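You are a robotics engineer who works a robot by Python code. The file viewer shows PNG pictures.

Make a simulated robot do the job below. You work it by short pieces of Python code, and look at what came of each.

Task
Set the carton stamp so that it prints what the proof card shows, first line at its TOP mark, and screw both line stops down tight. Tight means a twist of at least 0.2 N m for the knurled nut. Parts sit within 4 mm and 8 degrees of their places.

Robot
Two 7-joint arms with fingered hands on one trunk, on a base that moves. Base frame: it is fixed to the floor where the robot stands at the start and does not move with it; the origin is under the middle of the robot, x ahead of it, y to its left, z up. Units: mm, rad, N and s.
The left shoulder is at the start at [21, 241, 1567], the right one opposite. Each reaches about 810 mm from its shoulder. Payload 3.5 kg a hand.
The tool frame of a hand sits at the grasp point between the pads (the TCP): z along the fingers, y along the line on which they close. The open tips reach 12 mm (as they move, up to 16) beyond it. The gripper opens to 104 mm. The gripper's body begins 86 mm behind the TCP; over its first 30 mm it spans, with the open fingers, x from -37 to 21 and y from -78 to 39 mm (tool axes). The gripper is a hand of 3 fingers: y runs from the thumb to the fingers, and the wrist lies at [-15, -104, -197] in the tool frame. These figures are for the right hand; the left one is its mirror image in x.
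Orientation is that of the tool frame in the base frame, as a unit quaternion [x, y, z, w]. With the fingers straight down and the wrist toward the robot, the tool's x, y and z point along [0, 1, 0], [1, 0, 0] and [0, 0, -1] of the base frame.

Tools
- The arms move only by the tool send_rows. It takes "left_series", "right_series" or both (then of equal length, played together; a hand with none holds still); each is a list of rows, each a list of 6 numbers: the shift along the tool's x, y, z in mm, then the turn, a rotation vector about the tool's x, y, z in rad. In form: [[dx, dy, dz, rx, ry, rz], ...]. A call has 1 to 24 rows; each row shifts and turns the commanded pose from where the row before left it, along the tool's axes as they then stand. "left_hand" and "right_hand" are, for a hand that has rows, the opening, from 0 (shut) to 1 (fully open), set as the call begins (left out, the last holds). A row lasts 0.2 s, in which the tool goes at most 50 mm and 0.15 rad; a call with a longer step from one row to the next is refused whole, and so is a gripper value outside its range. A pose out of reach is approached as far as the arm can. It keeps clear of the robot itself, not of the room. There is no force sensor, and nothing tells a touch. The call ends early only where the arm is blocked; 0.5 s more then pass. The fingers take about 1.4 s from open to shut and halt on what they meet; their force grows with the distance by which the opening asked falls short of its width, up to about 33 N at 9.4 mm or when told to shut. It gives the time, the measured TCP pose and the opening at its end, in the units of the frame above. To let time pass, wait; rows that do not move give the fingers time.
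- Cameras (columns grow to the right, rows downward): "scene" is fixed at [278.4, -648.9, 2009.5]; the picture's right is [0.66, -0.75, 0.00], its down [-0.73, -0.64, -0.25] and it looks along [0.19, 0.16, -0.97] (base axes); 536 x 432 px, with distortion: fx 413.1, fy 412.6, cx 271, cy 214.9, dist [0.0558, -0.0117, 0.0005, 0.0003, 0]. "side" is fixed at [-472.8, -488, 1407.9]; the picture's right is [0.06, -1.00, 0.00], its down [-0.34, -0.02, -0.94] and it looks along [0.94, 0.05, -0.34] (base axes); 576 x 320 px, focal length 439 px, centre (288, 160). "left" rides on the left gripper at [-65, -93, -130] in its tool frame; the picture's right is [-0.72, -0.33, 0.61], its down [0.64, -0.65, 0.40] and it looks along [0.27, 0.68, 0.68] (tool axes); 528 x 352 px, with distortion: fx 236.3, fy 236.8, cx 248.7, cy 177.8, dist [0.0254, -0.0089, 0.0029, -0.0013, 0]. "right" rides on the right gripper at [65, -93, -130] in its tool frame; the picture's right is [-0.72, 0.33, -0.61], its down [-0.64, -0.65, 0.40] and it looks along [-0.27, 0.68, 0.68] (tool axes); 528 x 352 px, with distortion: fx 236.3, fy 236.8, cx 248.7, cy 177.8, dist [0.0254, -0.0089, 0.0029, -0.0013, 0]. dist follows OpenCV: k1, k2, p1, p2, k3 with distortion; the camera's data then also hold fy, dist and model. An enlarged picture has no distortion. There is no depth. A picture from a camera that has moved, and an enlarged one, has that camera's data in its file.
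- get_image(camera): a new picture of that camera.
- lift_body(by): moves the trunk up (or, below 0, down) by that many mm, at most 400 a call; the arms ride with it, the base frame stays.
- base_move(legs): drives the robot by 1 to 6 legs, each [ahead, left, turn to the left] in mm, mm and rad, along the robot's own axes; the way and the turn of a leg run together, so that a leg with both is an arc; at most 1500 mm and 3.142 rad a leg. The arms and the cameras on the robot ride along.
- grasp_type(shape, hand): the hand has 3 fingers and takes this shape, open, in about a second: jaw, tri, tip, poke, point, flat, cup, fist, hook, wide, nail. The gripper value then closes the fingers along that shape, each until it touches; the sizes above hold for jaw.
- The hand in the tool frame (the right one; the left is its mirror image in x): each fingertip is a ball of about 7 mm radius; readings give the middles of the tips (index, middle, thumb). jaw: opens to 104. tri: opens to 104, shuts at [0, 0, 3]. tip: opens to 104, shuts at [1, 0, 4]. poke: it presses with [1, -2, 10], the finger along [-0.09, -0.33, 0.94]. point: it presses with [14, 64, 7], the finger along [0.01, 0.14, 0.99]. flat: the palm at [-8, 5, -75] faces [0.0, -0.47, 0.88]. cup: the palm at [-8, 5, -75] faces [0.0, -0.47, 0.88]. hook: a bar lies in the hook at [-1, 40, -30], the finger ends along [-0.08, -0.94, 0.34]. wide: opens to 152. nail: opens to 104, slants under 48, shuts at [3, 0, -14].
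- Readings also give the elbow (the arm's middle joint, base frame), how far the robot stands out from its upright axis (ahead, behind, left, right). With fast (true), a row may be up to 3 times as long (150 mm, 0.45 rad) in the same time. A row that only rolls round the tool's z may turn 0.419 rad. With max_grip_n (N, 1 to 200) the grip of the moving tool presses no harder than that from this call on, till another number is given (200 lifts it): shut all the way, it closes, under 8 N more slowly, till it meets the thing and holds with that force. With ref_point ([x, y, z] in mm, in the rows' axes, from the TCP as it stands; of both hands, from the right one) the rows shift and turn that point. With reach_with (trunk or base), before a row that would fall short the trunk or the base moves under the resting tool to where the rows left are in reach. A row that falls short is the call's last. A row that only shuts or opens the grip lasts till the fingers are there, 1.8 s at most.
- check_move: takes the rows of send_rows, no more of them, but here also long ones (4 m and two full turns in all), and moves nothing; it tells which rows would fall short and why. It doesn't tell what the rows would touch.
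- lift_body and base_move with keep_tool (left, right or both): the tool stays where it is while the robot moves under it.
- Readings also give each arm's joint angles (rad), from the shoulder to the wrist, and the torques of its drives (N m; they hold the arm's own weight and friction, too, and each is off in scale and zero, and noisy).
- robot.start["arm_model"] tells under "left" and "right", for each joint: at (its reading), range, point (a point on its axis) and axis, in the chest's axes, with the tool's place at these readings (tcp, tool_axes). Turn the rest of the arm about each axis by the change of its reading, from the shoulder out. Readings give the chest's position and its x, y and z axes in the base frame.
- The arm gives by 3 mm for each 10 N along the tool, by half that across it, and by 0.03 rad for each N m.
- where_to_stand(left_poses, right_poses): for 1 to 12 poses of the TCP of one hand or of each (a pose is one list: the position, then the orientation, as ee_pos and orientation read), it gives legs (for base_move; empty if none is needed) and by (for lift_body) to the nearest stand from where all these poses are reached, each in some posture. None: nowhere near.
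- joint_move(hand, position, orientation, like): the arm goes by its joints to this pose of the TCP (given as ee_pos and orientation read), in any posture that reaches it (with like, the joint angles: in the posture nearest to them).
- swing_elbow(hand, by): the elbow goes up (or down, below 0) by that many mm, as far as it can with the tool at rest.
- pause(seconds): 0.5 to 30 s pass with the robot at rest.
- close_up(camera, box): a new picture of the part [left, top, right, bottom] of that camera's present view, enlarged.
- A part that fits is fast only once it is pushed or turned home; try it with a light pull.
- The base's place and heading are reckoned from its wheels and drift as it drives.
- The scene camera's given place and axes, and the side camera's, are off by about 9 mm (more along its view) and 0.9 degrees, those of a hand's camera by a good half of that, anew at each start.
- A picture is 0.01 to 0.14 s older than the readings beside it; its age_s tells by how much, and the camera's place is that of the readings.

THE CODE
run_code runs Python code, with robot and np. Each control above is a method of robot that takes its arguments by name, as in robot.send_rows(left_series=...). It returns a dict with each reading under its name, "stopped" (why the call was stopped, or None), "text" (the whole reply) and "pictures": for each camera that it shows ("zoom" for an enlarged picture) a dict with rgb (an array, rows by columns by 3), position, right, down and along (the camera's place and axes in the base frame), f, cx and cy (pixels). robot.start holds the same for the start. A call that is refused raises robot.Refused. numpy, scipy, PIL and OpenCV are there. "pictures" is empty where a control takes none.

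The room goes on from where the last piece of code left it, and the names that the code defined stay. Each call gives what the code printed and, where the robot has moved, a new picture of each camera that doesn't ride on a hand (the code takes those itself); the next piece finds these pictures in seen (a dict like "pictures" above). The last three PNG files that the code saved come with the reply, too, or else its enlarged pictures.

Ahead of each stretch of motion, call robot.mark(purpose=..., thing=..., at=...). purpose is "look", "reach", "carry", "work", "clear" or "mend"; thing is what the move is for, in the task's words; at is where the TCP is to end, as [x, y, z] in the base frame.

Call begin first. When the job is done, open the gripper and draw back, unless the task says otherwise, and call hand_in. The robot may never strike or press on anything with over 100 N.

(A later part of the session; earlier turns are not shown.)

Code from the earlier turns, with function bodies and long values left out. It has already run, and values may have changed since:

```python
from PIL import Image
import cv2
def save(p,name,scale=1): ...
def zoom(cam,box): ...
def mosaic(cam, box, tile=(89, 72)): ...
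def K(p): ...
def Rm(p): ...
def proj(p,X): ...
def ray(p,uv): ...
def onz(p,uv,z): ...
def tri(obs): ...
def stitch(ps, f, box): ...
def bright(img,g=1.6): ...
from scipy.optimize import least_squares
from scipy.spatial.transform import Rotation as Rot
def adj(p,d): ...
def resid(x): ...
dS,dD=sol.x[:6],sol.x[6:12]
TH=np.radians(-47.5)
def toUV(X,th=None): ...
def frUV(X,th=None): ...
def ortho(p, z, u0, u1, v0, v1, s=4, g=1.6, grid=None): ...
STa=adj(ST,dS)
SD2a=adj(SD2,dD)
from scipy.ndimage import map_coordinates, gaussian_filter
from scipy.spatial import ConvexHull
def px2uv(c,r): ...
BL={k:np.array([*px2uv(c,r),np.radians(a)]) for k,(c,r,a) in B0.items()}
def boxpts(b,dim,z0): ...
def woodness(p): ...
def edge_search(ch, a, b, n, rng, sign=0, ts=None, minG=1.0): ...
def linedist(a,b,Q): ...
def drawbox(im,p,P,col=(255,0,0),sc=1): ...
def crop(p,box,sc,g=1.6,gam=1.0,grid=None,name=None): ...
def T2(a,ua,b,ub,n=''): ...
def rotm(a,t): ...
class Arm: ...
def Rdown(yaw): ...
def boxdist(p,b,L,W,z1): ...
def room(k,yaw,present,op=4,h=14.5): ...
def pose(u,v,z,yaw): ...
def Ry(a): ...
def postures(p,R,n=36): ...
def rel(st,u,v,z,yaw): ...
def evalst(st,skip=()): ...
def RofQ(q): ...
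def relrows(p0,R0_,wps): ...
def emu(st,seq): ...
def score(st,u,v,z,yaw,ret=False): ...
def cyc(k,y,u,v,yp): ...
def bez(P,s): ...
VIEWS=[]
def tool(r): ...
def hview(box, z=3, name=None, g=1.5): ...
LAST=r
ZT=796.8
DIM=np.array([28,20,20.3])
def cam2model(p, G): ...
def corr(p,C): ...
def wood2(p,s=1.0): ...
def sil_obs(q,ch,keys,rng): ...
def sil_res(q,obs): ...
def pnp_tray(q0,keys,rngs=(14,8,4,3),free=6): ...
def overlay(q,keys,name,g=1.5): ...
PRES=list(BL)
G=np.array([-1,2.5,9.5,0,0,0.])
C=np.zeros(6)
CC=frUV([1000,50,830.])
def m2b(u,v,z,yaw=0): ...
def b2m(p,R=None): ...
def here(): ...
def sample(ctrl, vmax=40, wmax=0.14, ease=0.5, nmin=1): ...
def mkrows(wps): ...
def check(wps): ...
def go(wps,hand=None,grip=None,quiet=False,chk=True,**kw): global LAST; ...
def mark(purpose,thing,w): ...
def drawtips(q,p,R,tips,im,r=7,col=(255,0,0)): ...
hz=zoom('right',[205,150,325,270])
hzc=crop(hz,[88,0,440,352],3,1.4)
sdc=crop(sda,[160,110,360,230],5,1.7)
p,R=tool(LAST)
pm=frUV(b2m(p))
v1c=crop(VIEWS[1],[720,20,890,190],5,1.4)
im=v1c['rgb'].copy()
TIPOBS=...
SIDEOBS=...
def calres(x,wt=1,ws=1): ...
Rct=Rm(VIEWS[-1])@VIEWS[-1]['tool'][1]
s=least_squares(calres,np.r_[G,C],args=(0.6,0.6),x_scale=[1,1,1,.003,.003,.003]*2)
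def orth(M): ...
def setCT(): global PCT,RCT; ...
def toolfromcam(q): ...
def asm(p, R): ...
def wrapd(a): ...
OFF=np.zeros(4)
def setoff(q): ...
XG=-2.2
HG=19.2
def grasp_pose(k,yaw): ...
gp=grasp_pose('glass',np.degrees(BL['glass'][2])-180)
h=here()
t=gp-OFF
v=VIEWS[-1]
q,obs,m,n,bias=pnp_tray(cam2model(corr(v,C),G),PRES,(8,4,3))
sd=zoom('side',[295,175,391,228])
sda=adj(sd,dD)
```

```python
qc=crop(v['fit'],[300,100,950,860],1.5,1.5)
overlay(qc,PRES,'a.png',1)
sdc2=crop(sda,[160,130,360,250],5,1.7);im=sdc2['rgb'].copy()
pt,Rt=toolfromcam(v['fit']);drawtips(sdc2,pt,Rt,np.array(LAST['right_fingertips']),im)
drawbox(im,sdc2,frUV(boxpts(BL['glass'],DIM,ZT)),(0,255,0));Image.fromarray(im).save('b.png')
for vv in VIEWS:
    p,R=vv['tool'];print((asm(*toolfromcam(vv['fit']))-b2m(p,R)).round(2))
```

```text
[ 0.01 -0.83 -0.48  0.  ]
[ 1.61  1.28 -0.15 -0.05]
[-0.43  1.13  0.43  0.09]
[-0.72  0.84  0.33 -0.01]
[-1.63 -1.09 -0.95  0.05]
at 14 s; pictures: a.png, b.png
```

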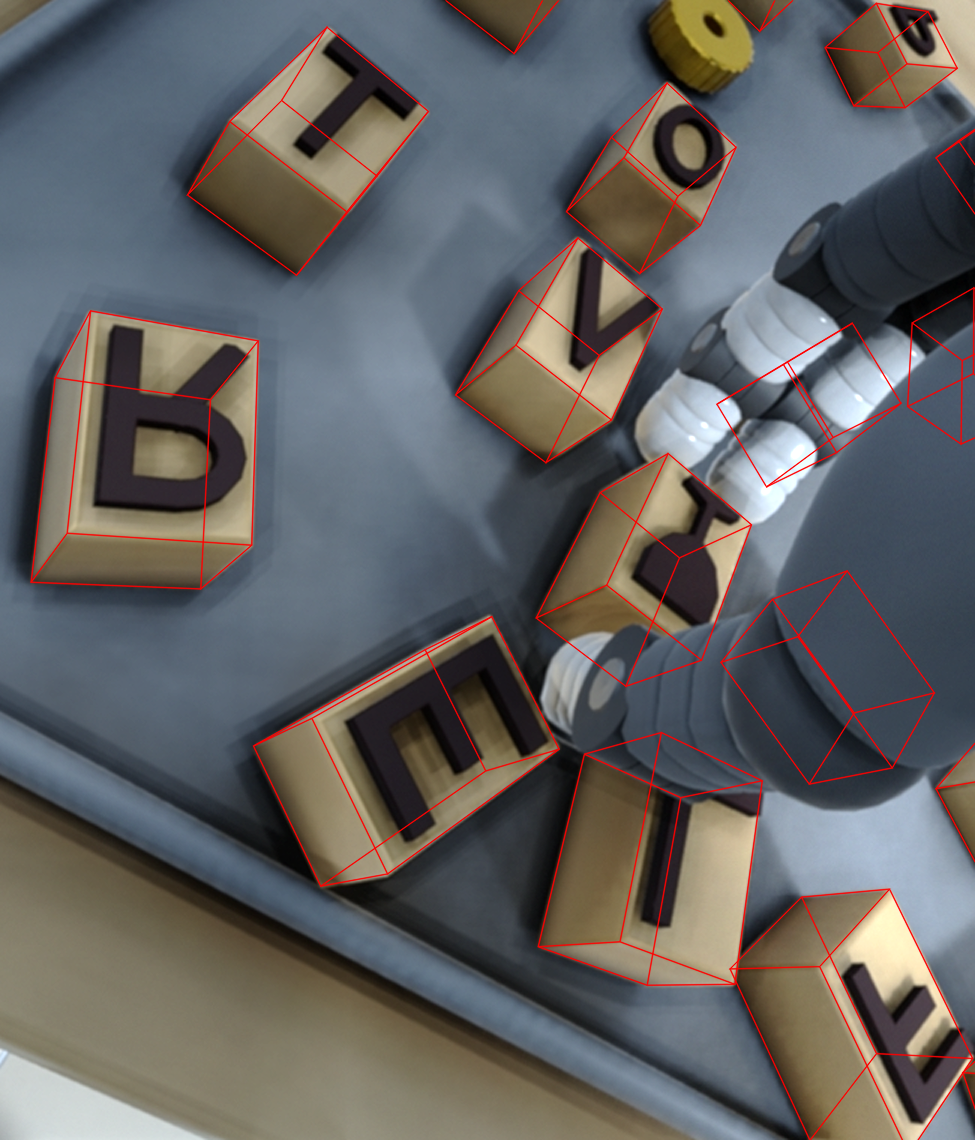

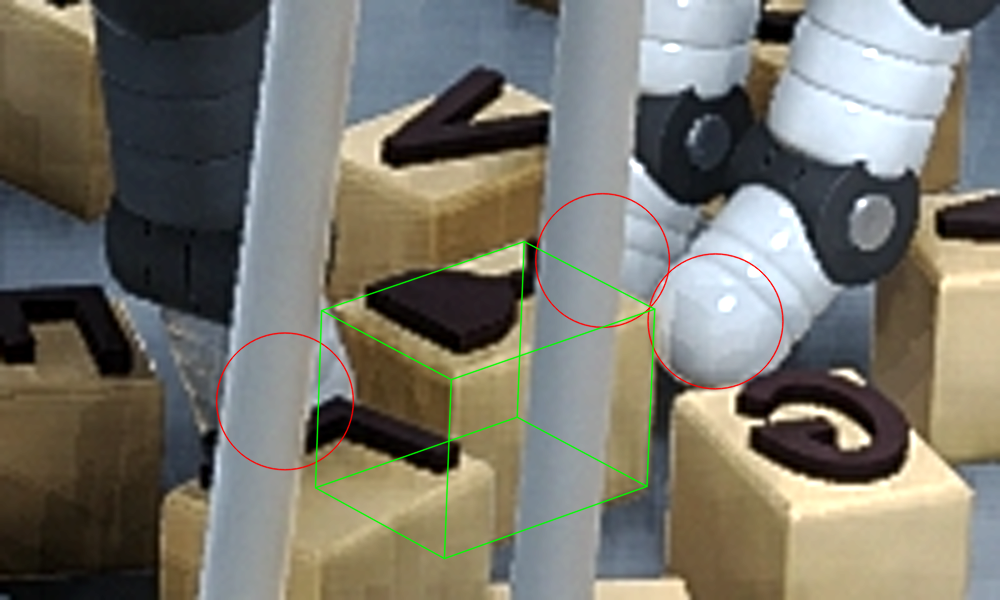

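```python
dD2=np.r_[0,0,0,0.0008842,0.00108259,-0.00022165]
def side(box,name=None,g=1.8):
    q=adj(adj(zoom('side',box),dD),dD2)
    if name: Image.fromarray(bright(q['rgb'],g)).resize((1152,640),Image.LANCZOS).save(name)
    return q
r=go([gp-OFF])
r=go([here()],hand=0,grip=10)
v=hview([100,90,330,300],3,'a.png')
PRES.remove('glass')
q,obs,m,n,bias=pnp_tray(cam2model(corr(v,C),G),PRES,(8,4,3));v['fit']=q;print(m,n);setoff(q);VG=v
```

```text
t 14.2 at [938.  178.8 817.1  -3.2] err [0.7 1.8 0.2] [ 0.      0.     -0.0018] w 33.6 [[6.6, 24.3, 3.7], [-10.9, 24.2, 3.8], [0.1, -25.0, 3.4]] q [-0.14  0.42 -0.56  1.42 -0.34 -1.34  2.09] elb [ 873.  -64. 1176.]
t 15.4 at [938.2 178.3 817.3  -3.2] err [1.  1.4 0.4] [ 0.      0.     -0.0018] w 22.8 [[6.4, 16.8, 3.9], [-11.7, 17.7, 3.8], [0.1, -21.0, 3.8]] q [-0.14  0.42 -0.56  1.42 -0.34 -1.34  2.09] elb [ 873.  -64. 1176.]
0.3150343202315316 277
seen tool [936.54 177.83 815.69  -3.17] off [-0.71  0.89 -1.2  -0.05] tilt(u,v) deg [-0.08  0.17]
at 15 s; pictures: scene, side, a.png
```

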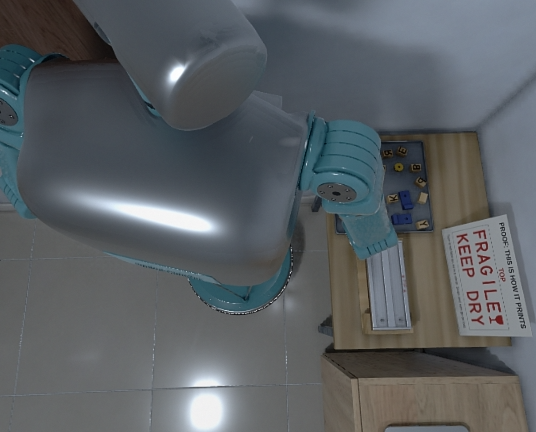

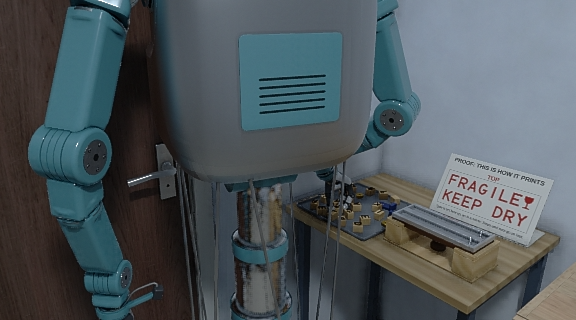

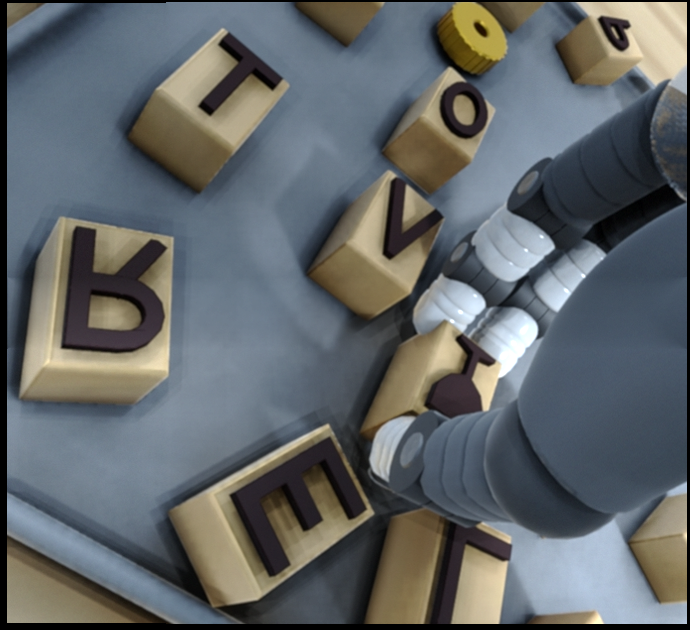

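```python
def toolcam(v):
    # camera in the tool frame
    q=dict(v);q['position']=PCT.copy();q['right'],q['down'],q['along']=RCT
    return q
def heldpts(h,dim=DIM):
    # h: x,y,z of the top-face centre, rotvec ; tool frame (z down)
    L,W,H=dim
    P=np.array([[j*W/2,i*L/2,(1-k)*H] for k in (0,1) for i,j in ((1,1),(1,-1),(-1,-1),(-1,1))])
    return h[:3]+Rot.from_rotvec(h[3:6]).apply(P)
def hz6(name=None):
    p=zoom('right',[205,180,293,239]);p2=zoom('right',[205,205,293,264])
    q=stitch([p,p2],236.3*8,[(208-248.7)*8,(182-177.8)*8,(290-248.7)*8,(262-177.8)*8])
    if name: Image.fromarray(bright(q['rgb'],1.5)).save(name)
    return q
HZ=hz6()
pt,Rt=toolfromcam(VG['fit'])
c0=Rt.T@(frUV([*BL['glass'][:2],ZT+DIM[2]])-pt);print(c0)
tq=crop(toolcam(HZ),[0,0,656,640],1.6,1.5);im=tq['rgb'].copy();drawbox(im,tq,heldpts(np.r_[c0,0,0,0]));drawtips(tq,np.zeros(3),np.eye(3),np.array(LAST['right_fingertips']),im,col=(0,255,0));Image.fromarray(im).save('a.png')
side([295,175,391,228],'b.png');
```

```text
[-1.36743751  0.05199854 -1.41739146]
at 15 s; pictures: a.png, b.png
```

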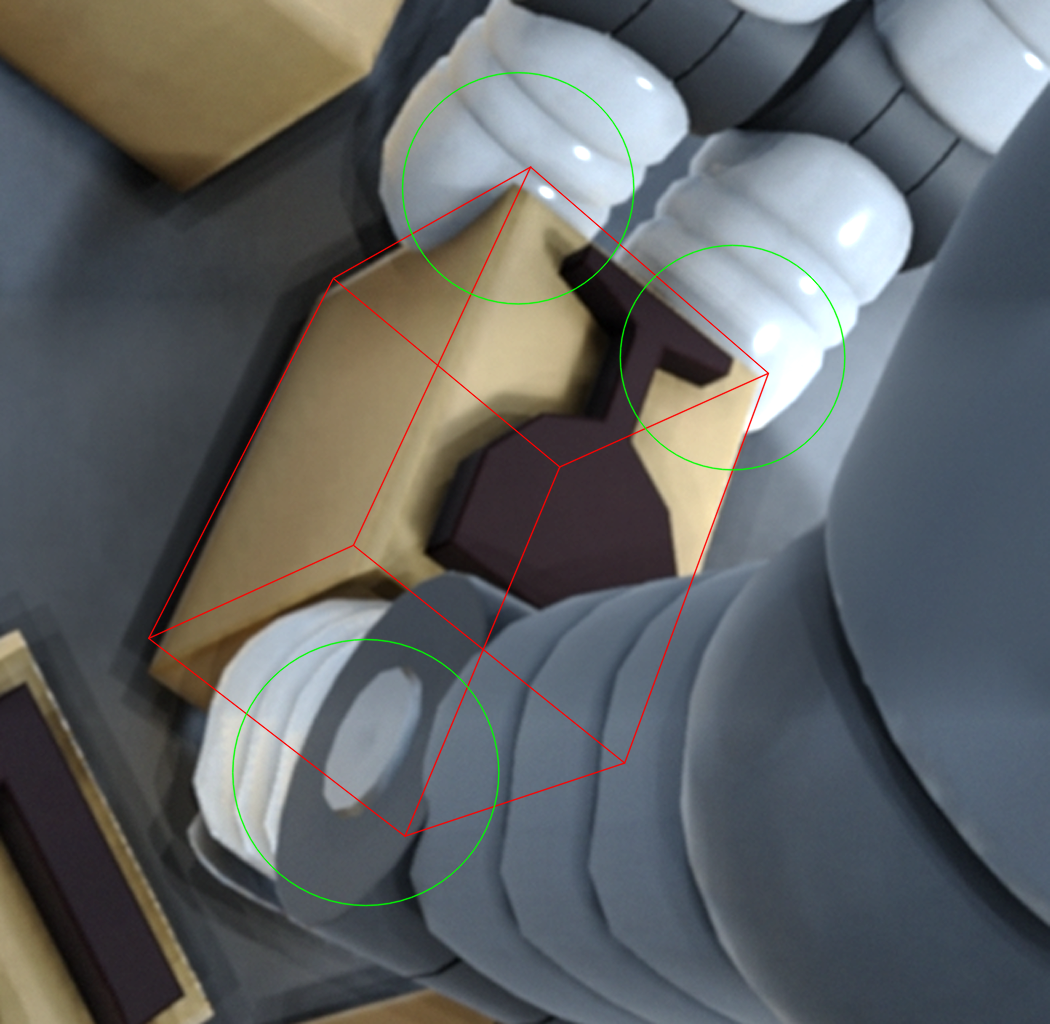

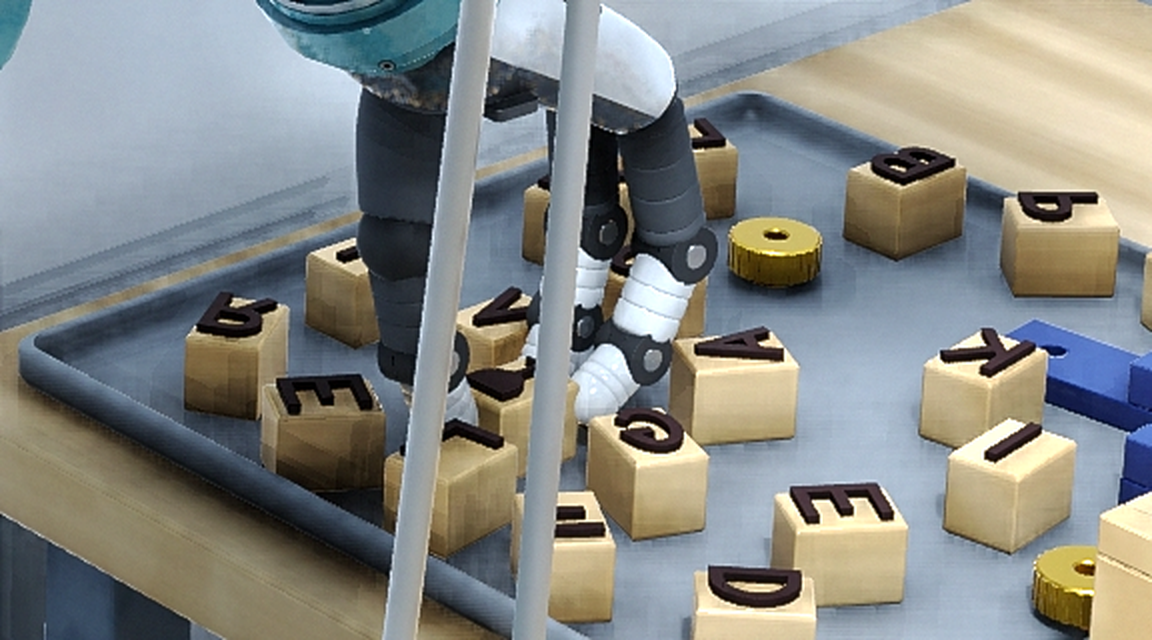

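```python
SO=np.array([986.3,-34.6,877.0]);SA=np.radians(-0.46)
def st2m(a,s,z=0):
    c,sn=np.cos(SA),np.sin(SA)
    a,s,z=np.broadcast_arrays(a,s,z)
    return np.stack([SO[0]+c*a+sn*s,SO[1]+sn*a-c*s,SO[2]+z],-1)
def m2st(X):
    X=np.array(X,float);c,sn=np.cos(SA),np.sin(SA);d=X[...,:3]-SO
    return np.stack([c*d[...,0]+sn*d[...,1],sn*d[...,0]-c*d[...,1],d[...,2]],-1)
def carry_path(h,t,lift=28,top=None):
    a=h+[0,0,9,0];b=h+[0,0,lift,0]
    top=max(t[2]+12,925) if top is None else top
    dy=t[3]-b[3]
    c=[b,np.r_[b[:2]+[8,0],top-15,b[3]+dy*0.2],np.r_[0.5*(b[0]+t[0])+15,0.6*b[1]+0.4*t[1],top+5,b[3]+dy*0.5],np.r_[t[0],t[1]+10,top+5,b[3]+dy*0.85],t]
    return [a,b]+sample(c,vmax=36,wmax=0.147)
tp=np.r_[st2m(24,10+4-2.2,25+19),180+np.degrees(SA)]
mark('carry','type block: glass',np.r_[tp[:2],890])
wps=carry_path(here(),tp);print(len(wps),check(wps))
r=go(wps)
v=hview([0,60,400,352],3,'a.png');VS=v
HZ=hz6('b.png')
side([370,160,510,260],'c.png');
```

```text
24 every row is in reach
t 21.0 at [1011.   -44.9  921.2  179.6] err [0.8 1.7 0.2] [ 0.0019 -0.0007  0.0004] w 22.5 [[6.1, 17.5, 5.3], [-11.7, 17.7, 3.8], [-0.4, -19.6, 2.1]] q [-0.85  1.03  0.1   1.44 -1.32  1.17  0.7 ] elb [ 996. -181. 1340.]
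at 21 s; pictures: scene, side, a.png, b.png, c.png
```

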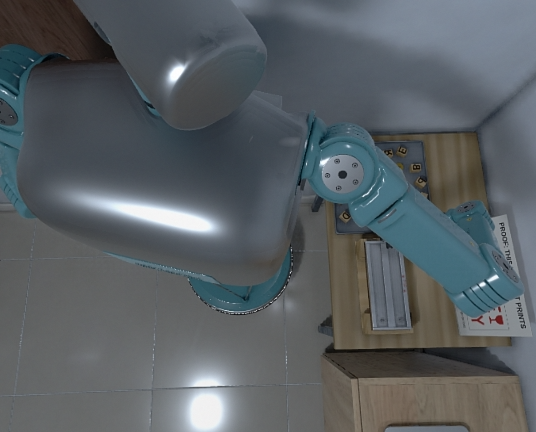

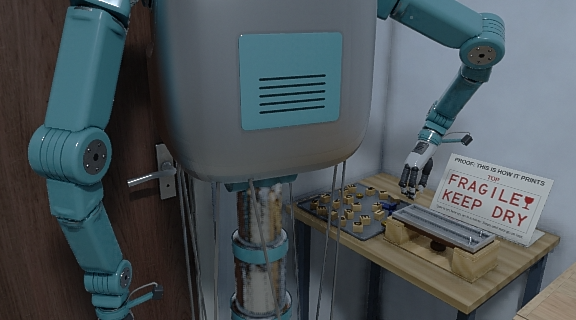

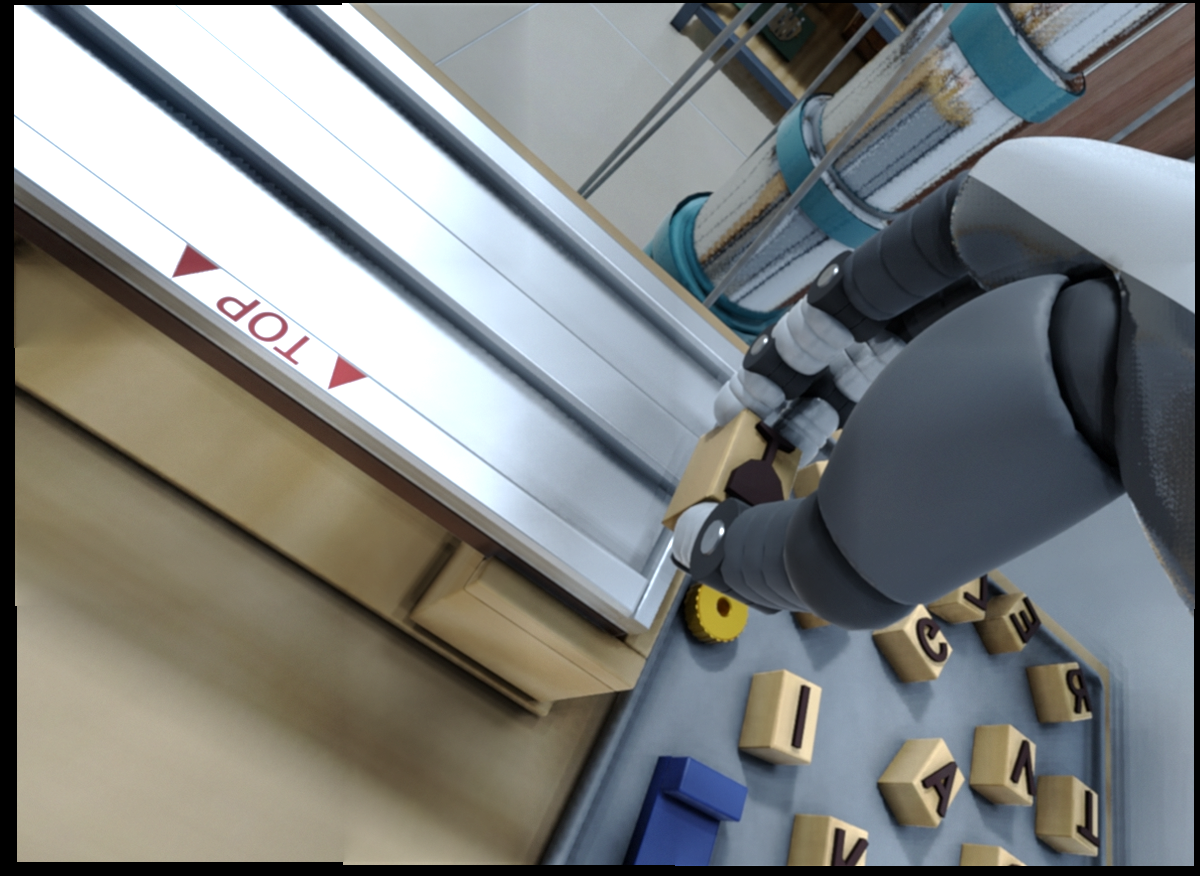

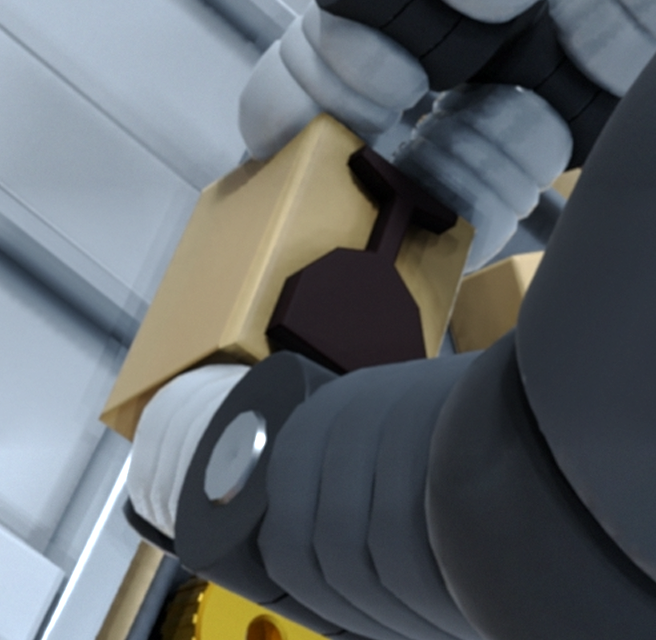

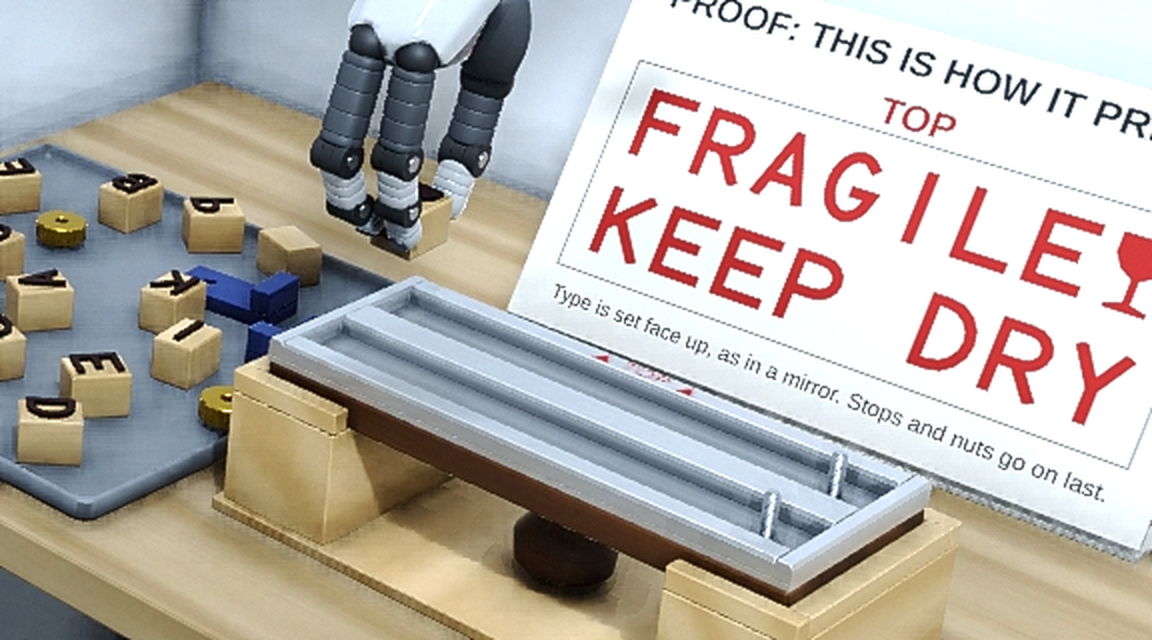

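```python
SLEN=222.8
def stamp_lines():
    L={}
    for n,a,z in [('far_out',49.6,0),('far_in',39.5,0),('mid_far',8.55,0),('mid_far_ch',9.35,-2),('mid_far_fl',9.35,-8),('mid_near',-8.55,0),('near_in',-39.5,0),('near_in_ch',-38.65,-2),('near_in_fl',-38.65,-8),('near_out',-49.6,0),('far_bot',50.5,-10)]:
        L[n]=np.array([[a,0,z],[a,SLEN,z]])
    for n,s,z in [('end_in',-0.9,0),('end_out',-7,0),('end_fl',0,-8),('rend_in',SLEN+0.9,0),('rend_out',SLEN+7,0)]:
        L[n]=np.array([[-49.6,s,z],[49.6,s,z]])
    return L
SL=stamp_lines()
def S3(P): P=np.array(P,float);return frUV(st2m(P[...,0],P[...,1],P[...,2]))
def drawline(im,q,A,B,col=(255,0,0)):
    P=np.linspace(A,B,40);ok=((P-q['position'])@q['along'])>20;uv=proj(q,P[ok]);uv=uv[np.abs(uv).max(1)<5000]
    if len(uv)>1: cv2.polylines(im,[(uv*16).astype(np.int32)],False,col,1,cv2.LINE_AA,4)
def ovstamp(q,name,g=1.0,extra=None):
    im=bright(q['rgb'],g).copy()
    for n,P in SL.items(): drawline(im,q,*S3(P))
    if extra: extra(im)
    Image.fromarray(im).save(name)
q0=cam2model(corr(VS,C),G)
q1,obs,m,n,bias=pnp_tray(q0,['I','A','V','T','R1','K','G','O','E2'],(8,4,3));print(m,n,asm(*toolfromcam(q1)),asm(*toolfromcam(q0)))
ovstamp(crop(q1,[0,0,900,760],1.3,1.0),'a.png')
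crop(q1,[0,0,900,760],1.3,1.0,name='b.png')
sq=side([380,168,460,212]);sqc=crop(sq,[100,0,380,300],3.5,1.7,name='c.png')
```

```text
0.15688936192643838 269 [1009.12598529  -41.82714456  921.73663886  179.56129841] [1011.60374226  -45.12481896  920.91651618  179.58721121]
at 21 s; pictures: a.png, b.png, c.png
```

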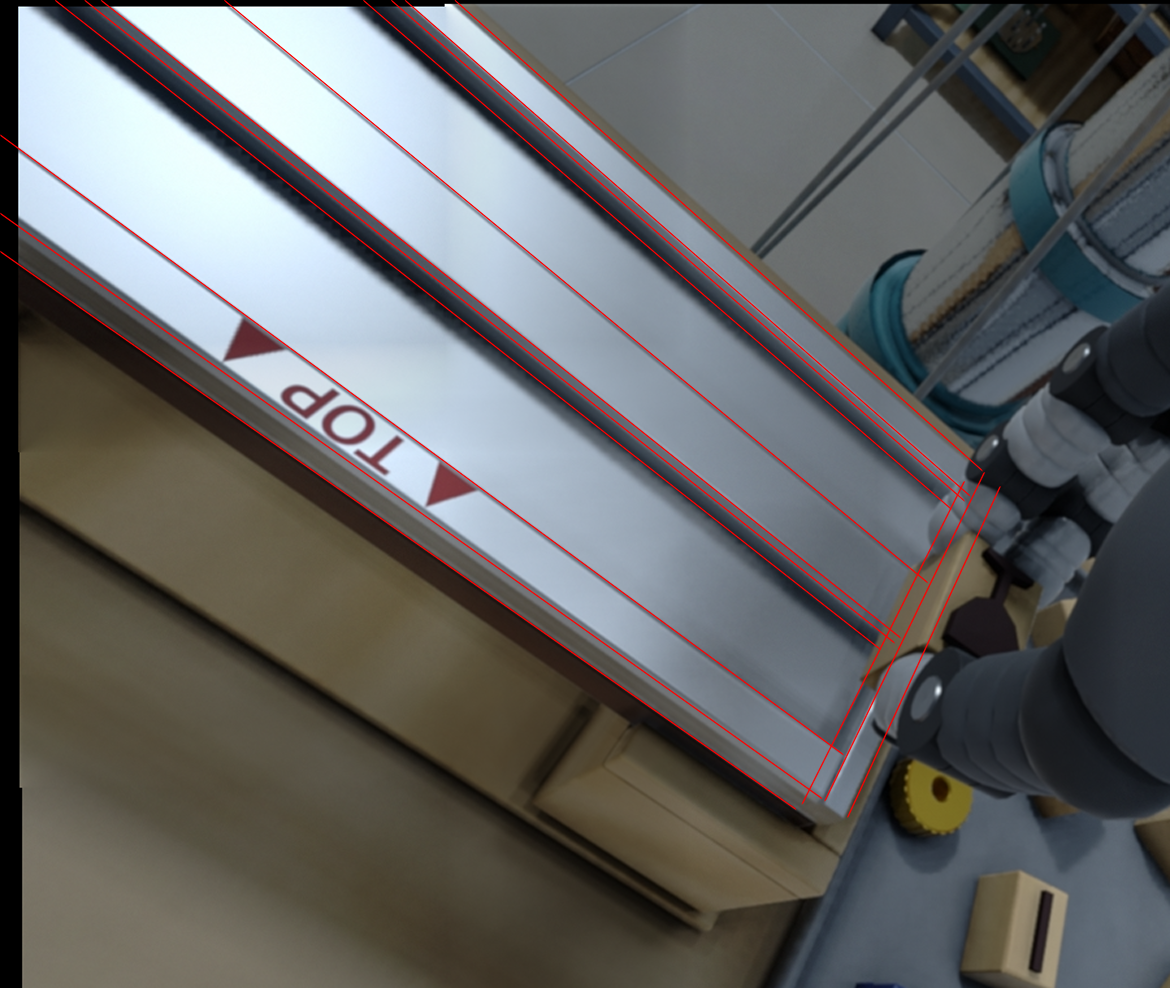

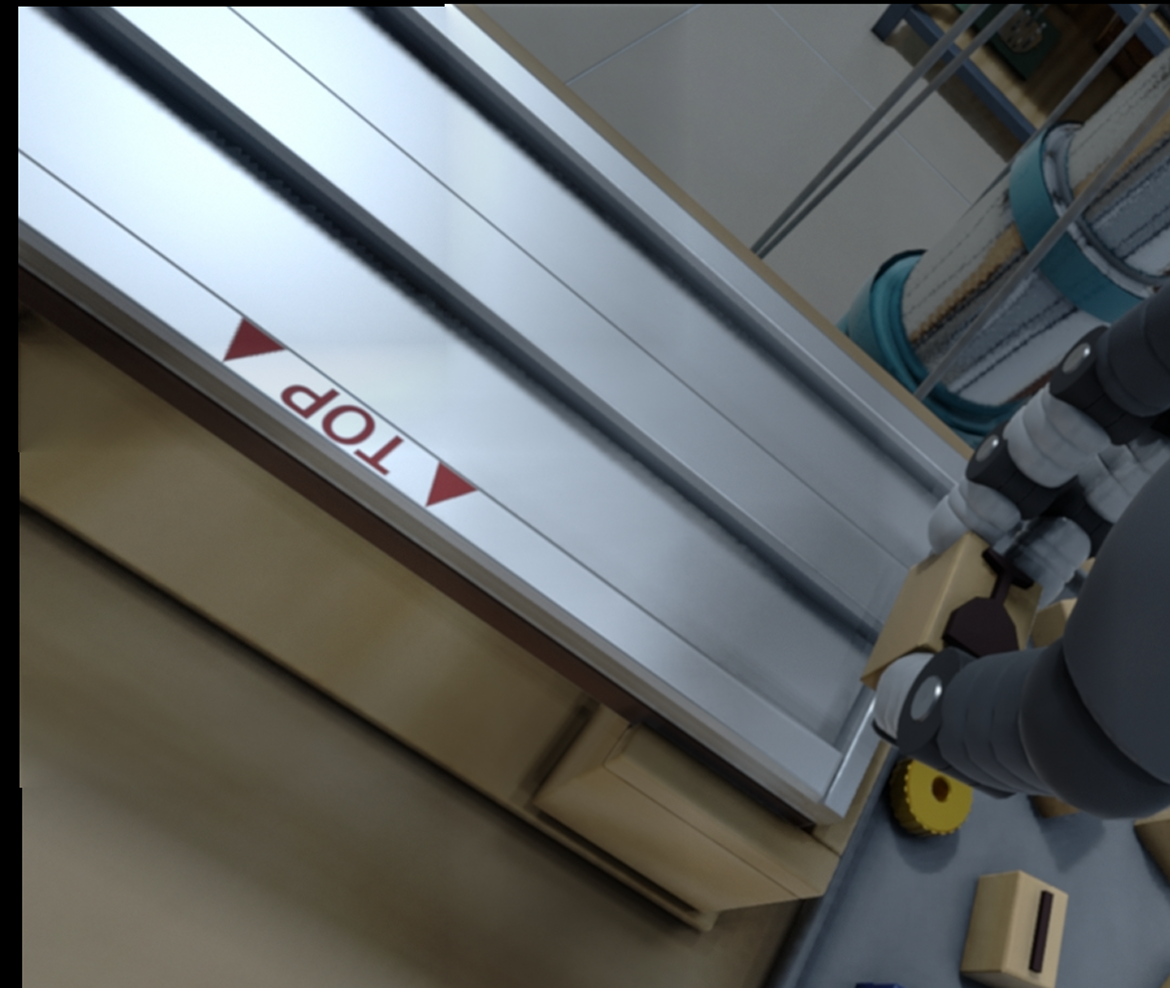

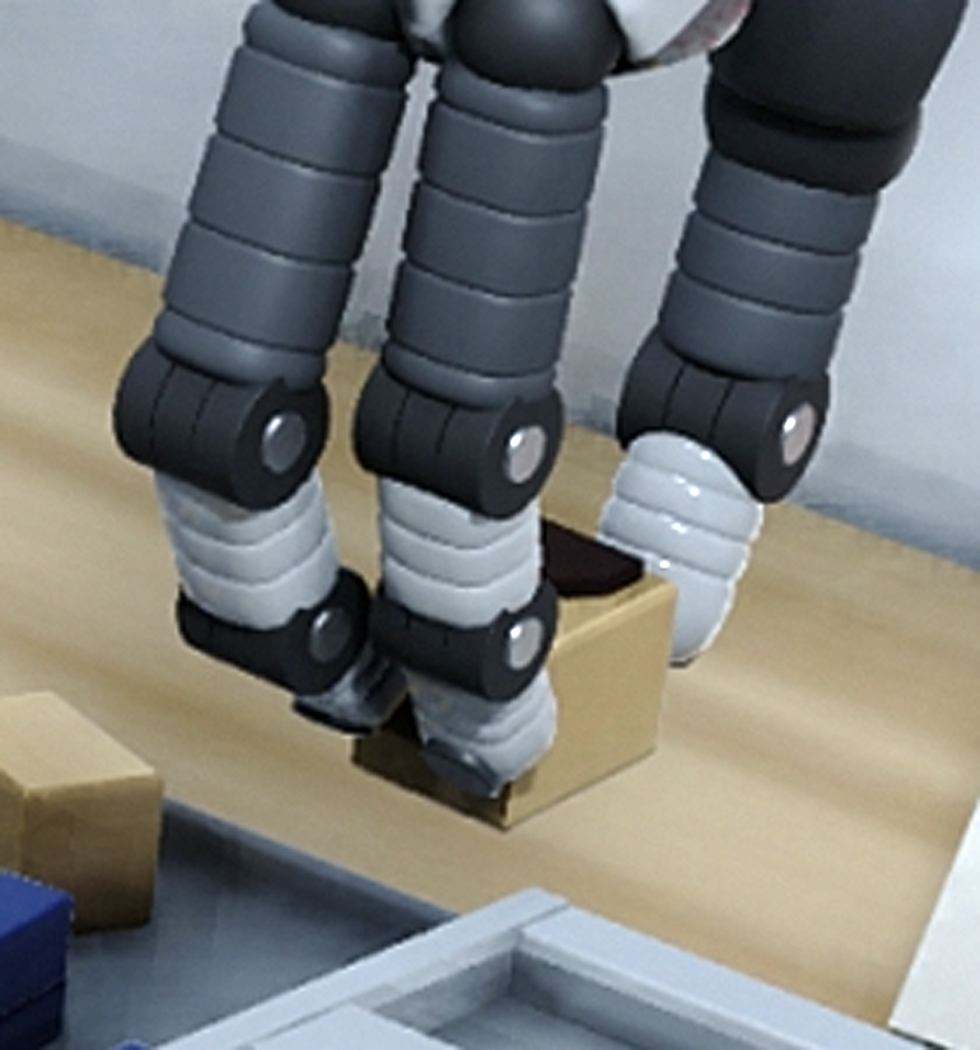

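```python
def gray(p,s=0.8): return gaussian_filter(np.asarray(p['rgb']).astype(float).mean(2),s)
def rect_st(q,a0,a1,s0,s1,z=0,sc=5):
    aa,ss=np.meshgrid(np.arange(a1,a0,-1/sc),np.arange(s0,s1,1/sc),indexing='ij')
    X=frUV(st2m(aa,ss,z)).reshape(-1,3);uv=proj(q,X).reshape(*aa.shape,2).astype(np.float32)
    return cv2.remap(np.asarray(q['rgb']).astype(np.uint8),uv[...,0],uv[...,1],cv2.INTER_CUBIC)
import matplotlib;matplotlib.use('Agg');import matplotlib.pyplot as plt
fig,ax=plt.subplots(3,1,figsize=(13,11))
for q,l in ((q1,'hand'),(STa,'scene'),(adj(SD2a,dD2),'side')):
    for s0,s1,ls in ((50,80,'-'),(140,160,'--')):
        im=rect_st(q,-56,56,s0,s1,sc=10).astype(float).mean(2).mean(1);a=np.arange(56,-56,-0.1)[:len(im)]
        ax[['hand','scene','side'].index(l)].plot(a,im,ls)
for a_ in ax: a_.set_xticks(np.arange(-55,56,5));a_.grid(True);a_.set_xlim(-55,55)
plt.tight_layout();plt.savefig('a.png',dpi=85);plt.close()
def tri_cent(q,s0=80,s1=145):
    im=rect_st(q,36,53,s0,s1,sc=10).astype(float);m=((im[...,0]-im[...,1])/(im[...,0]+im[...,1]+1))>0.15
    n,lab,st,ce=cv2.connectedComponentsWithStats(m.astype(np.uint8))
    return [(round(53-c[1]/10,2),round(s0+c[0]/10,2),s[4]/100) for c,s in zip(ce[1:],st[1:]) if s[4]>800]
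print(tri_cent(q1),tri_cent(STa),tri_cent(adj(SD2a,dD2)))
Image.fromarray(np.vstack([rect_st(q,-56,56,-15,60,sc=6) for q in (q1,)]).copy()).save('b.png')
Image.fromarray(bright(np.hstack([rect_st(q,-56,56,-15,30,sc=8) for q in (q1,STa,adj(SD2a,dD2))]),1.5)).save('b.png')
```

```text
Traceback (most recent call last):
  File "code34", line 6, in <module>
    import matplotlib;matplotlib.use('Agg');import matplotlib.pyplot as plt
    ^^^^^^^^^^^^^^^^^
ModuleNotFoundError: No module named 'matplotlib'
at 21 s; pictures: none, as the robot has not moved
```

```python
def plotprof(sets,name,x0=-56,x1=56,W=1400,H=300):
    im=np.full((H*len(sets),W,3),255,np.uint8)
    for k,curves in enumerate(sets):
        for x in np.arange(np.ceil(x0/5)*5,x1,5):
            c=int((x-x0)/(x1-x0)*W);cv2.line(im,(c,k*H),(c,k*H+H),(220,220,220),1);cv2.putText(im,str(int(x)),(c-10,k*H+H-4),0,0.4,(0,0,0),1)
        mx=max(c[1].max() for c in curves)
        for (x,y),col in zip(curves,[(255,0,0),(0,0,255),(0,150,0)]):
            P=np.c_[(x-x0)/(x1-x0)*W,k*H+H-15-y/mx*(H-25)];cv2.polylines(im,[(P*16).astype(np.int32)],False,col,1,cv2.LINE_AA,4)
    Image.fromarray(im).save(name)
sets=[]
SD2b=adj(SD2a,dD2)
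for q in (q1,STa,SD2b):
    cs=[]
    for s0,s1 in ((50,80),(140,160)):
        y=rect_st(q,-56,56,s0,s1,sc=10).astype(float).mean(2).mean(1);cs.append((np.arange(56,-56,-0.1)[:len(y)],y))
    sets.append(cs)
plotprof(sets,'a.png')
def tri_cent(q,s0=80,s1=145):
    im=rect_st(q,36,53,s0,s1,sc=10).astype(float);m=((im[...,0]-im[...,1])/(im[...,0]+im[...,1]+1))>0.15
    n,lab,st,ce=cv2.connectedComponentsWithStats(m.astype(np.uint8))
    return [(round(53-c[1]/10,2),round(s0+c[0]/10,2),s[4]/100) for c,s in zip(ce[1:],st[1:]) if s[4]>800]
print(tri_cent(q1),tri_cent(STa),tri_cent(SD2b),sep='\n')
Image.fromarray(bright(np.hstack([rect_st(q,-56,56,-15,30,sc=8) for q in (q1,STa,SD2b)]),1.5)).save('b.png')
```

```text
[(np.float64(44.44), np.float64(110.19), np.float64(16.27)), (np.float64(45.32), np.float64(103.16), np.float64(9.46)), (np.float64(45.1), np.float64(117.32), np.float64(13.79)), (np.float64(42.79), np.float64(91.84), np.float64(28.6)), (np.float64(42.74), np.float64(129.9), np.float64(27.31))]
[(np.float64(43.99), np.float64(111.04), np.float64(23.99)), (np.float64(45.0), np.float64(103.96), np.float64(14.21)), (np.float64(44.68), np.float64(118.23), np.float64(20.35)), (np.float64(42.47), np.float64(92.55), np.float64(32.23)), (np.float64(42.4), np.float64(130.76), np.float64(31.1))]
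[(np.float64(37.65), np.float64(96.31), np.float64(12.55)), (np.float64(37.52), np.float64(134.33), np.float64(10.94))]
at 21 s; pictures: a.png, b.png
```

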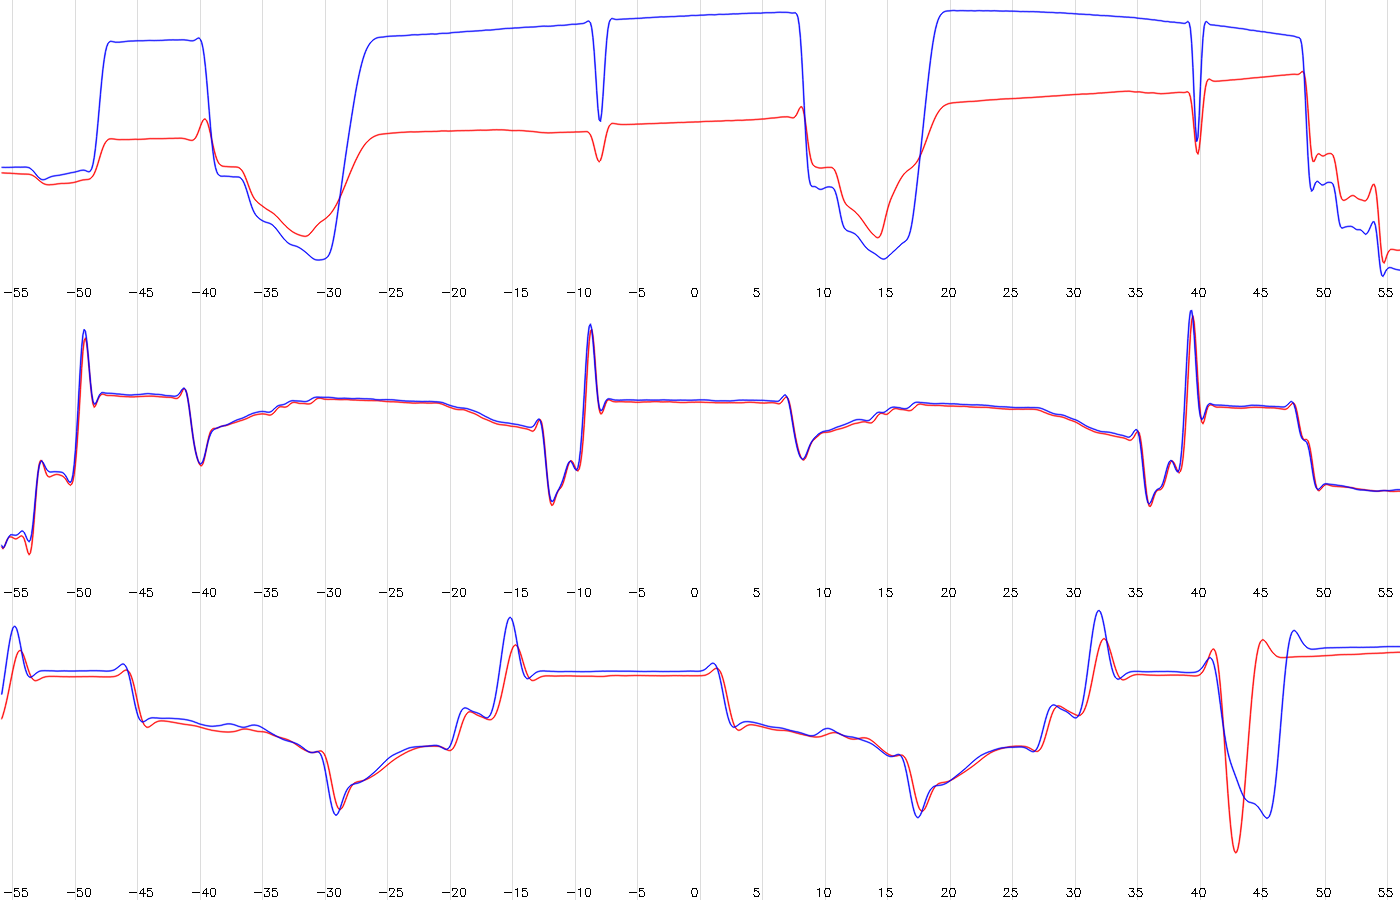

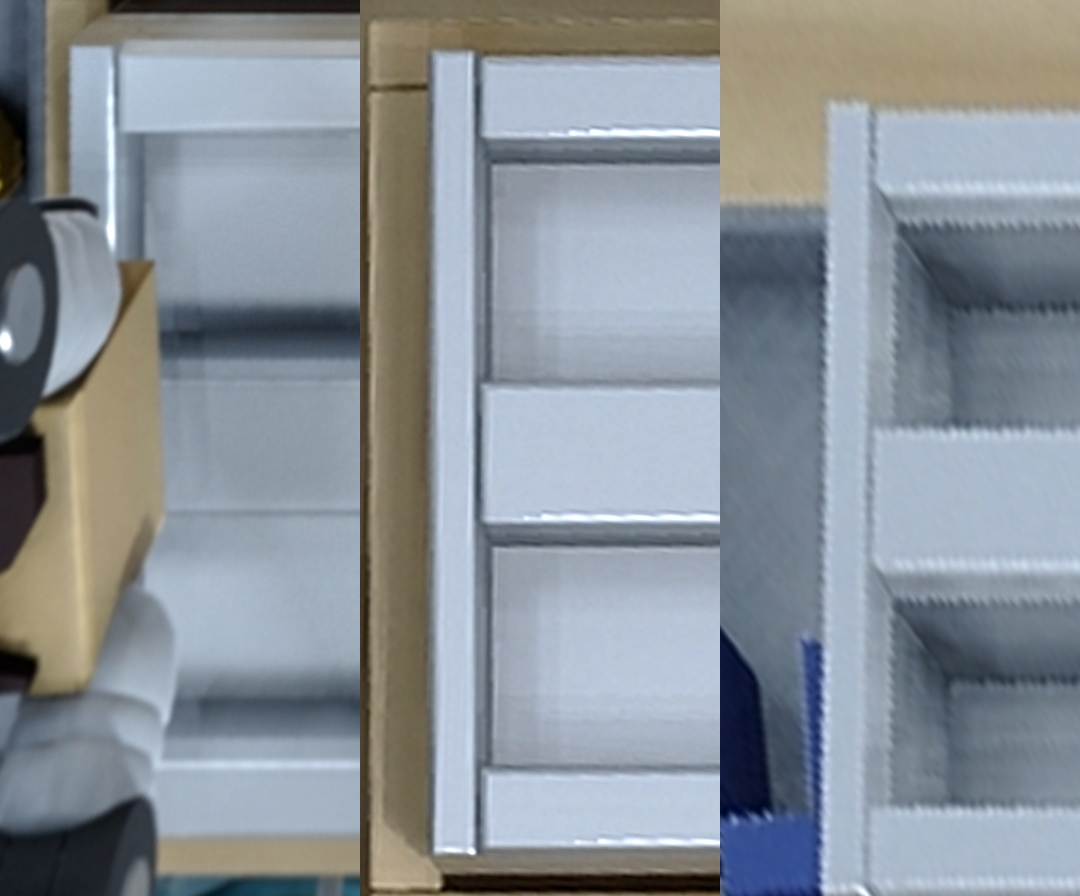

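```python
SO[2]=875.3;SLEN=223.0;CHA=24.1
HANDPOLY=np.array([(1700,120),(1000,125),(950,165),(795,265),(730,335),(695,410),(645,520),(655,580),(690,620),(790,635),(870,650),(935,625),(1120,510),(1200,630),(1700,900)],float)
HANDPOLY=((HANDPOLY-[VS['cx'],VS['cy']])/VS['f']).astype(np.float32)
def free(q,uv):
    uv=np.atleast_2d(uv);H_,W_=q['rgb'].shape[:2];out=[]
    for p in uv:
        ok=8<p[0]<W_-8 and 8<p[1]<H_-8
        if ok: ok=q['rgb'][int(p[1])-6:int(p[1])+7:6,int(p[0])-6:int(p[0])+7:6].max(2).min()>0
        if ok: ok=cv2.pointPolygonTest(HANDPOLY,(float((p[0]-q['cx'])/q['f']),float((p[1]-q['cy'])/q['f'])),False)<0
        out.append(ok)
    return np.array(out)
PLACED={}  # name -> (a,s,yaw) in the stamp frame
def stbox(b,z=-8):
    P=boxpts(np.array([b[0],-b[1],b[2]]),DIM,z);return S3(np.c_[P[:,0],-P[:,1],P[:,2]])
def occl(q):
    m=np.zeros(q['rgb'].shape[:2],np.uint8)
    for b in PLACED.values():
        P=stbox(b);P=np.r_[P,P[4:]+[0,0,2.5]]
        if ((P-q['position'])@q['along']).min()<20: continue
        uv=proj(q,P);cv2.fillConvexPoly(m,uv[ConvexHull(uv).vertices].astype(np.int32),1)
    return cv2.dilate(m,np.ones((13,13),np.uint8))
def stamp_obs(q,rng):
    sg=1 if m2st(toUV(q['position']))[0]>0 else -1   # side the camera is on
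    g=gray(q,0.6);ob=[];om=occl(q)
    feats=[(sg*48.9,'edge',sg),(sg*40.0,'valley',0),(sg*8.45,'edge',sg),(-sg*8.2,'valley',0),(-sg*39.75,'edge',sg),(-sg*48.8,'edge',-sg)]
    da=np.arange(-rng,rng+.001,0.05)
    for a,kind,sn in feats:
        for s0 in np.arange(8,SLEN-8,8.):
            if abs(a)>39 and np.sign(a)>0 and (85<s0<100 or 123<s0<138): continue
            c=proj(q,S3([[a-rng,s0-3,0],[a+rng,s0+3,0],[a+rng,s0-3,0],[a-rng,s0+3,0]]))
            if ((S3([a,s0,0])-q['position'])@q['along'])<30 or not free(q,c).all(): continue
            if om[c[:,1].astype(int),c[:,0].astype(int)].any(): continue
            aa,ss=np.meshgrid(a+da,s0+np.linspace(-3,3,13),indexing='ij')
            uv=proj(q,frUV(st2m(aa,ss,0)).reshape(-1,3));y=np.log(5+map_coordinates(g,[uv[:,1],uv[:,0]],order=1).reshape(aa.shape).mean(1))
            if kind=='edge': sc=-sn*np.gradient(gaussian_filter(y,3))/0.05;th=0.12
            else: sc=np.gradient(np.gradient(gaussian_filter(y,4)))/0.0025;th=0.12
            i=np.argmax(sc[4:-4])+4
            if sc[i]>th and 4<i<len(da)-5: ob.append((a,proj(q,S3([a+da[i],s0,0]))[0],s0))
    pts=[]
    for s0 in (92.4,130.65):
        c=proj(q,S3([[39,s0-5,0],[39,s0+5,0],[49,s0-5,0],[49,s0+5,0]]))
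        if ((S3([45,s0,0])-q['position'])@q['along'])<30 or not free(q,c).all() or om[c[:,1].astype(int),c[:,0].astype(int)].any(): continue
        im=rect_st(q,35,54,s0-9,s0+9,sc=10).astype(float);m=((im[...,0]-im[...,1])/(im[...,0]+im[...,1]+1))>0.12
        n,lab,st,ce=cv2.connectedComponentsWithStats(m.astype(np.uint8))
        cand=[(abs(st[i,4]-3000),ce[i]) for i in range(1,n) if 2200<st[i,4]<4200]
        if cand:
            c=min(cand,key=lambda x:x[0])[1];pts.append(([42.9,s0,0],proj(q,S3([54-c[1]/10,s0-9+c[0]/10,0]))[0]))
    return ob,pts
def pnp_stamp(q0,rngs=(3.5,1.6,1.2),extra=None,verbose=True):
    q=q0;p0,R0_=toolfromcam(q0)
    for rng in rngs:
        ob,pts=stamp_obs(q,rng)
        A=S3([[o[0],o[2]-3,0] for o in ob]);B=S3([[o[0],o[2]+3,0] for o in ob]);Q=np.array([o[1] for o in ob])
        def f(d):
            qq=adj(q,np.r_[d[:3],d[3:]/300]);a=proj(qq,A);b=proj(qq,B);t=(b-a)/np.linalg.norm(b-a,axis=1)[:,None]
            r=[(Q-a)[:,0]*t[:,1]-(Q-a)[:,1]*t[:,0]]
            for P,uv in pts+(extra or []): r.append(2*(proj(qq,S3(P))[0]-uv))
            p,R=toolfromcam(qq);r.append((p-p0)*0.15);r.append(Rot.from_matrix(R@R0_.T).as_rotvec()*100)
            return np.concatenate(r)
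        s=least_squares(f,np.zeros(6),loss='soft_l1',f_scale=0.5)
        q=adj(q,np.r_[s.x[:3],s.x[3:]/300])
    if verbose: print('stamp pnp: n',len(ob),'pts',len(pts),'med',np.median(np.abs(s.fun[:len(ob)])).round(2),'pt res',(s.fun[len(ob):-6]/2).round(1))
    return q
q2=pnp_stamp(q1);print(asm(*toolfromcam(q2)),m2st(toUV(toolfromcam(q2)[0])));VS['fit']=q2
q3=pnp_stamp(q0);print(asm(*toolfromcam(q3)))
# held block
def fit_held(hz,h0,rngs=(16,8,5),dim=DIM,name=None,prior=(1.5,1.5,0.6,0.06,0.06,0.05)):
    tq=toolcam(hz);ch=wood2(tq,1.5);g=gray(tq,1.5);h=np.array(h0,float);h0=h.copy();pr=np.array(prior)
    # corner ids: 0..3 bottom (+y+x, +y-x, -y-x, -y+x), 4..7 top
    ED=[(0,3,np.linspace(.1,.9,12)),(4,0,np.linspace(.68,.9,3)),(5,4,np.linspace(.8,.93,3)),(6,5,np.linspace(.62,.92,6)),(3,2,np.linspace(.04,.14,3))]
    for rng in rngs:
        uv=proj(tq,heldpts(h,dim));cen=uv.mean(0);ob=[]
        for i,j,ts in ED:
            d=uv[j]-uv[i];sg=np.sign(np.dot([d[1],-d[0]],(uv[i]+uv[j])/2-cen))
            Q=edge_search(ch,uv[i],uv[j],0,rng,-sg,ts,minG=1.2)
            if len(Q): ob.append((i,j,Q))
        def f(x):
            uv=proj(tq,heldpts(x,dim));return np.concatenate([linedist(uv[i],uv[j],Q) for i,j,Q in ob]+[(x-h0)/pr*0.8])
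        s=least_squares(f,h,loss='soft_l1',f_scale=1.0,x_scale=pr);h=s.x
    if name:
        im=bright(tq['rgb'],1.4).copy();drawbox(im,tq,heldpts(h,dim))
        for i,j,Q in ob:
            for p in Q: cv2.circle(im,tuple(p.round().astype(int)),2,(0,255,0),-1)
        Image.fromarray(im).save(name)
    print('held',h[:3].round(2),'rot deg',np.degrees(h[3:]).round(1),'med',np.median(np.abs(s.fun[:-6])).round(2),len(s.fun)-6)
    return h
HB=fit_held(HZ,np.r_[c0[0],-1,c0[2],0,0,0],name='a.png')
pt,Rt=toolfromcam(q2);Pw=pt+heldpts(HB)@Rt.T;print(m2st(toUV(Pw)).round(1))
im=sqc['rgb'].copy();sq0=adj(sqc,-dD2);drawbox(im,sq0,Pw);drawtips(sq0,pt,Rt,np.array(LAST['right_fingertips']),im,col=(0,255,0))
for n,P in SL.items(): drawline(im,sq0,*S3(P),col=(0,0,255))
Image.fromarray(im).save('b.png')
```

```text
stamp pnp: n 110 pts 2 med 0.17 pt res [ 0.2 -0.3  0.1 -0.5]
[1009.91299942  -42.35690911  920.87979061  179.57917391] [23.6745142   7.56708385 45.57979061]
stamp pnp: n 110 pts 2 med 0.16 pt res [ 0.3 -0.2  0.1 -0.5]
[1009.94042452  -42.41095675  920.86790075  179.55359512]
held [-0.31 -0.52 -2.3 ] rot deg [ 3.  -5.1 -1. ] med 0.33 27
[[11.4 15.6 26.1]
 [11.  -4.3 27.9]
 [38.9 -4.7 29.2]
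 [39.3 15.2 27.5]
 [10.4 17.4 46.3]
 [10.  -2.5 48.1]
 [38.  -2.9 49.4]
 [38.4 17.  47.7]]
at 21 s; pictures: a.png, b.png
```

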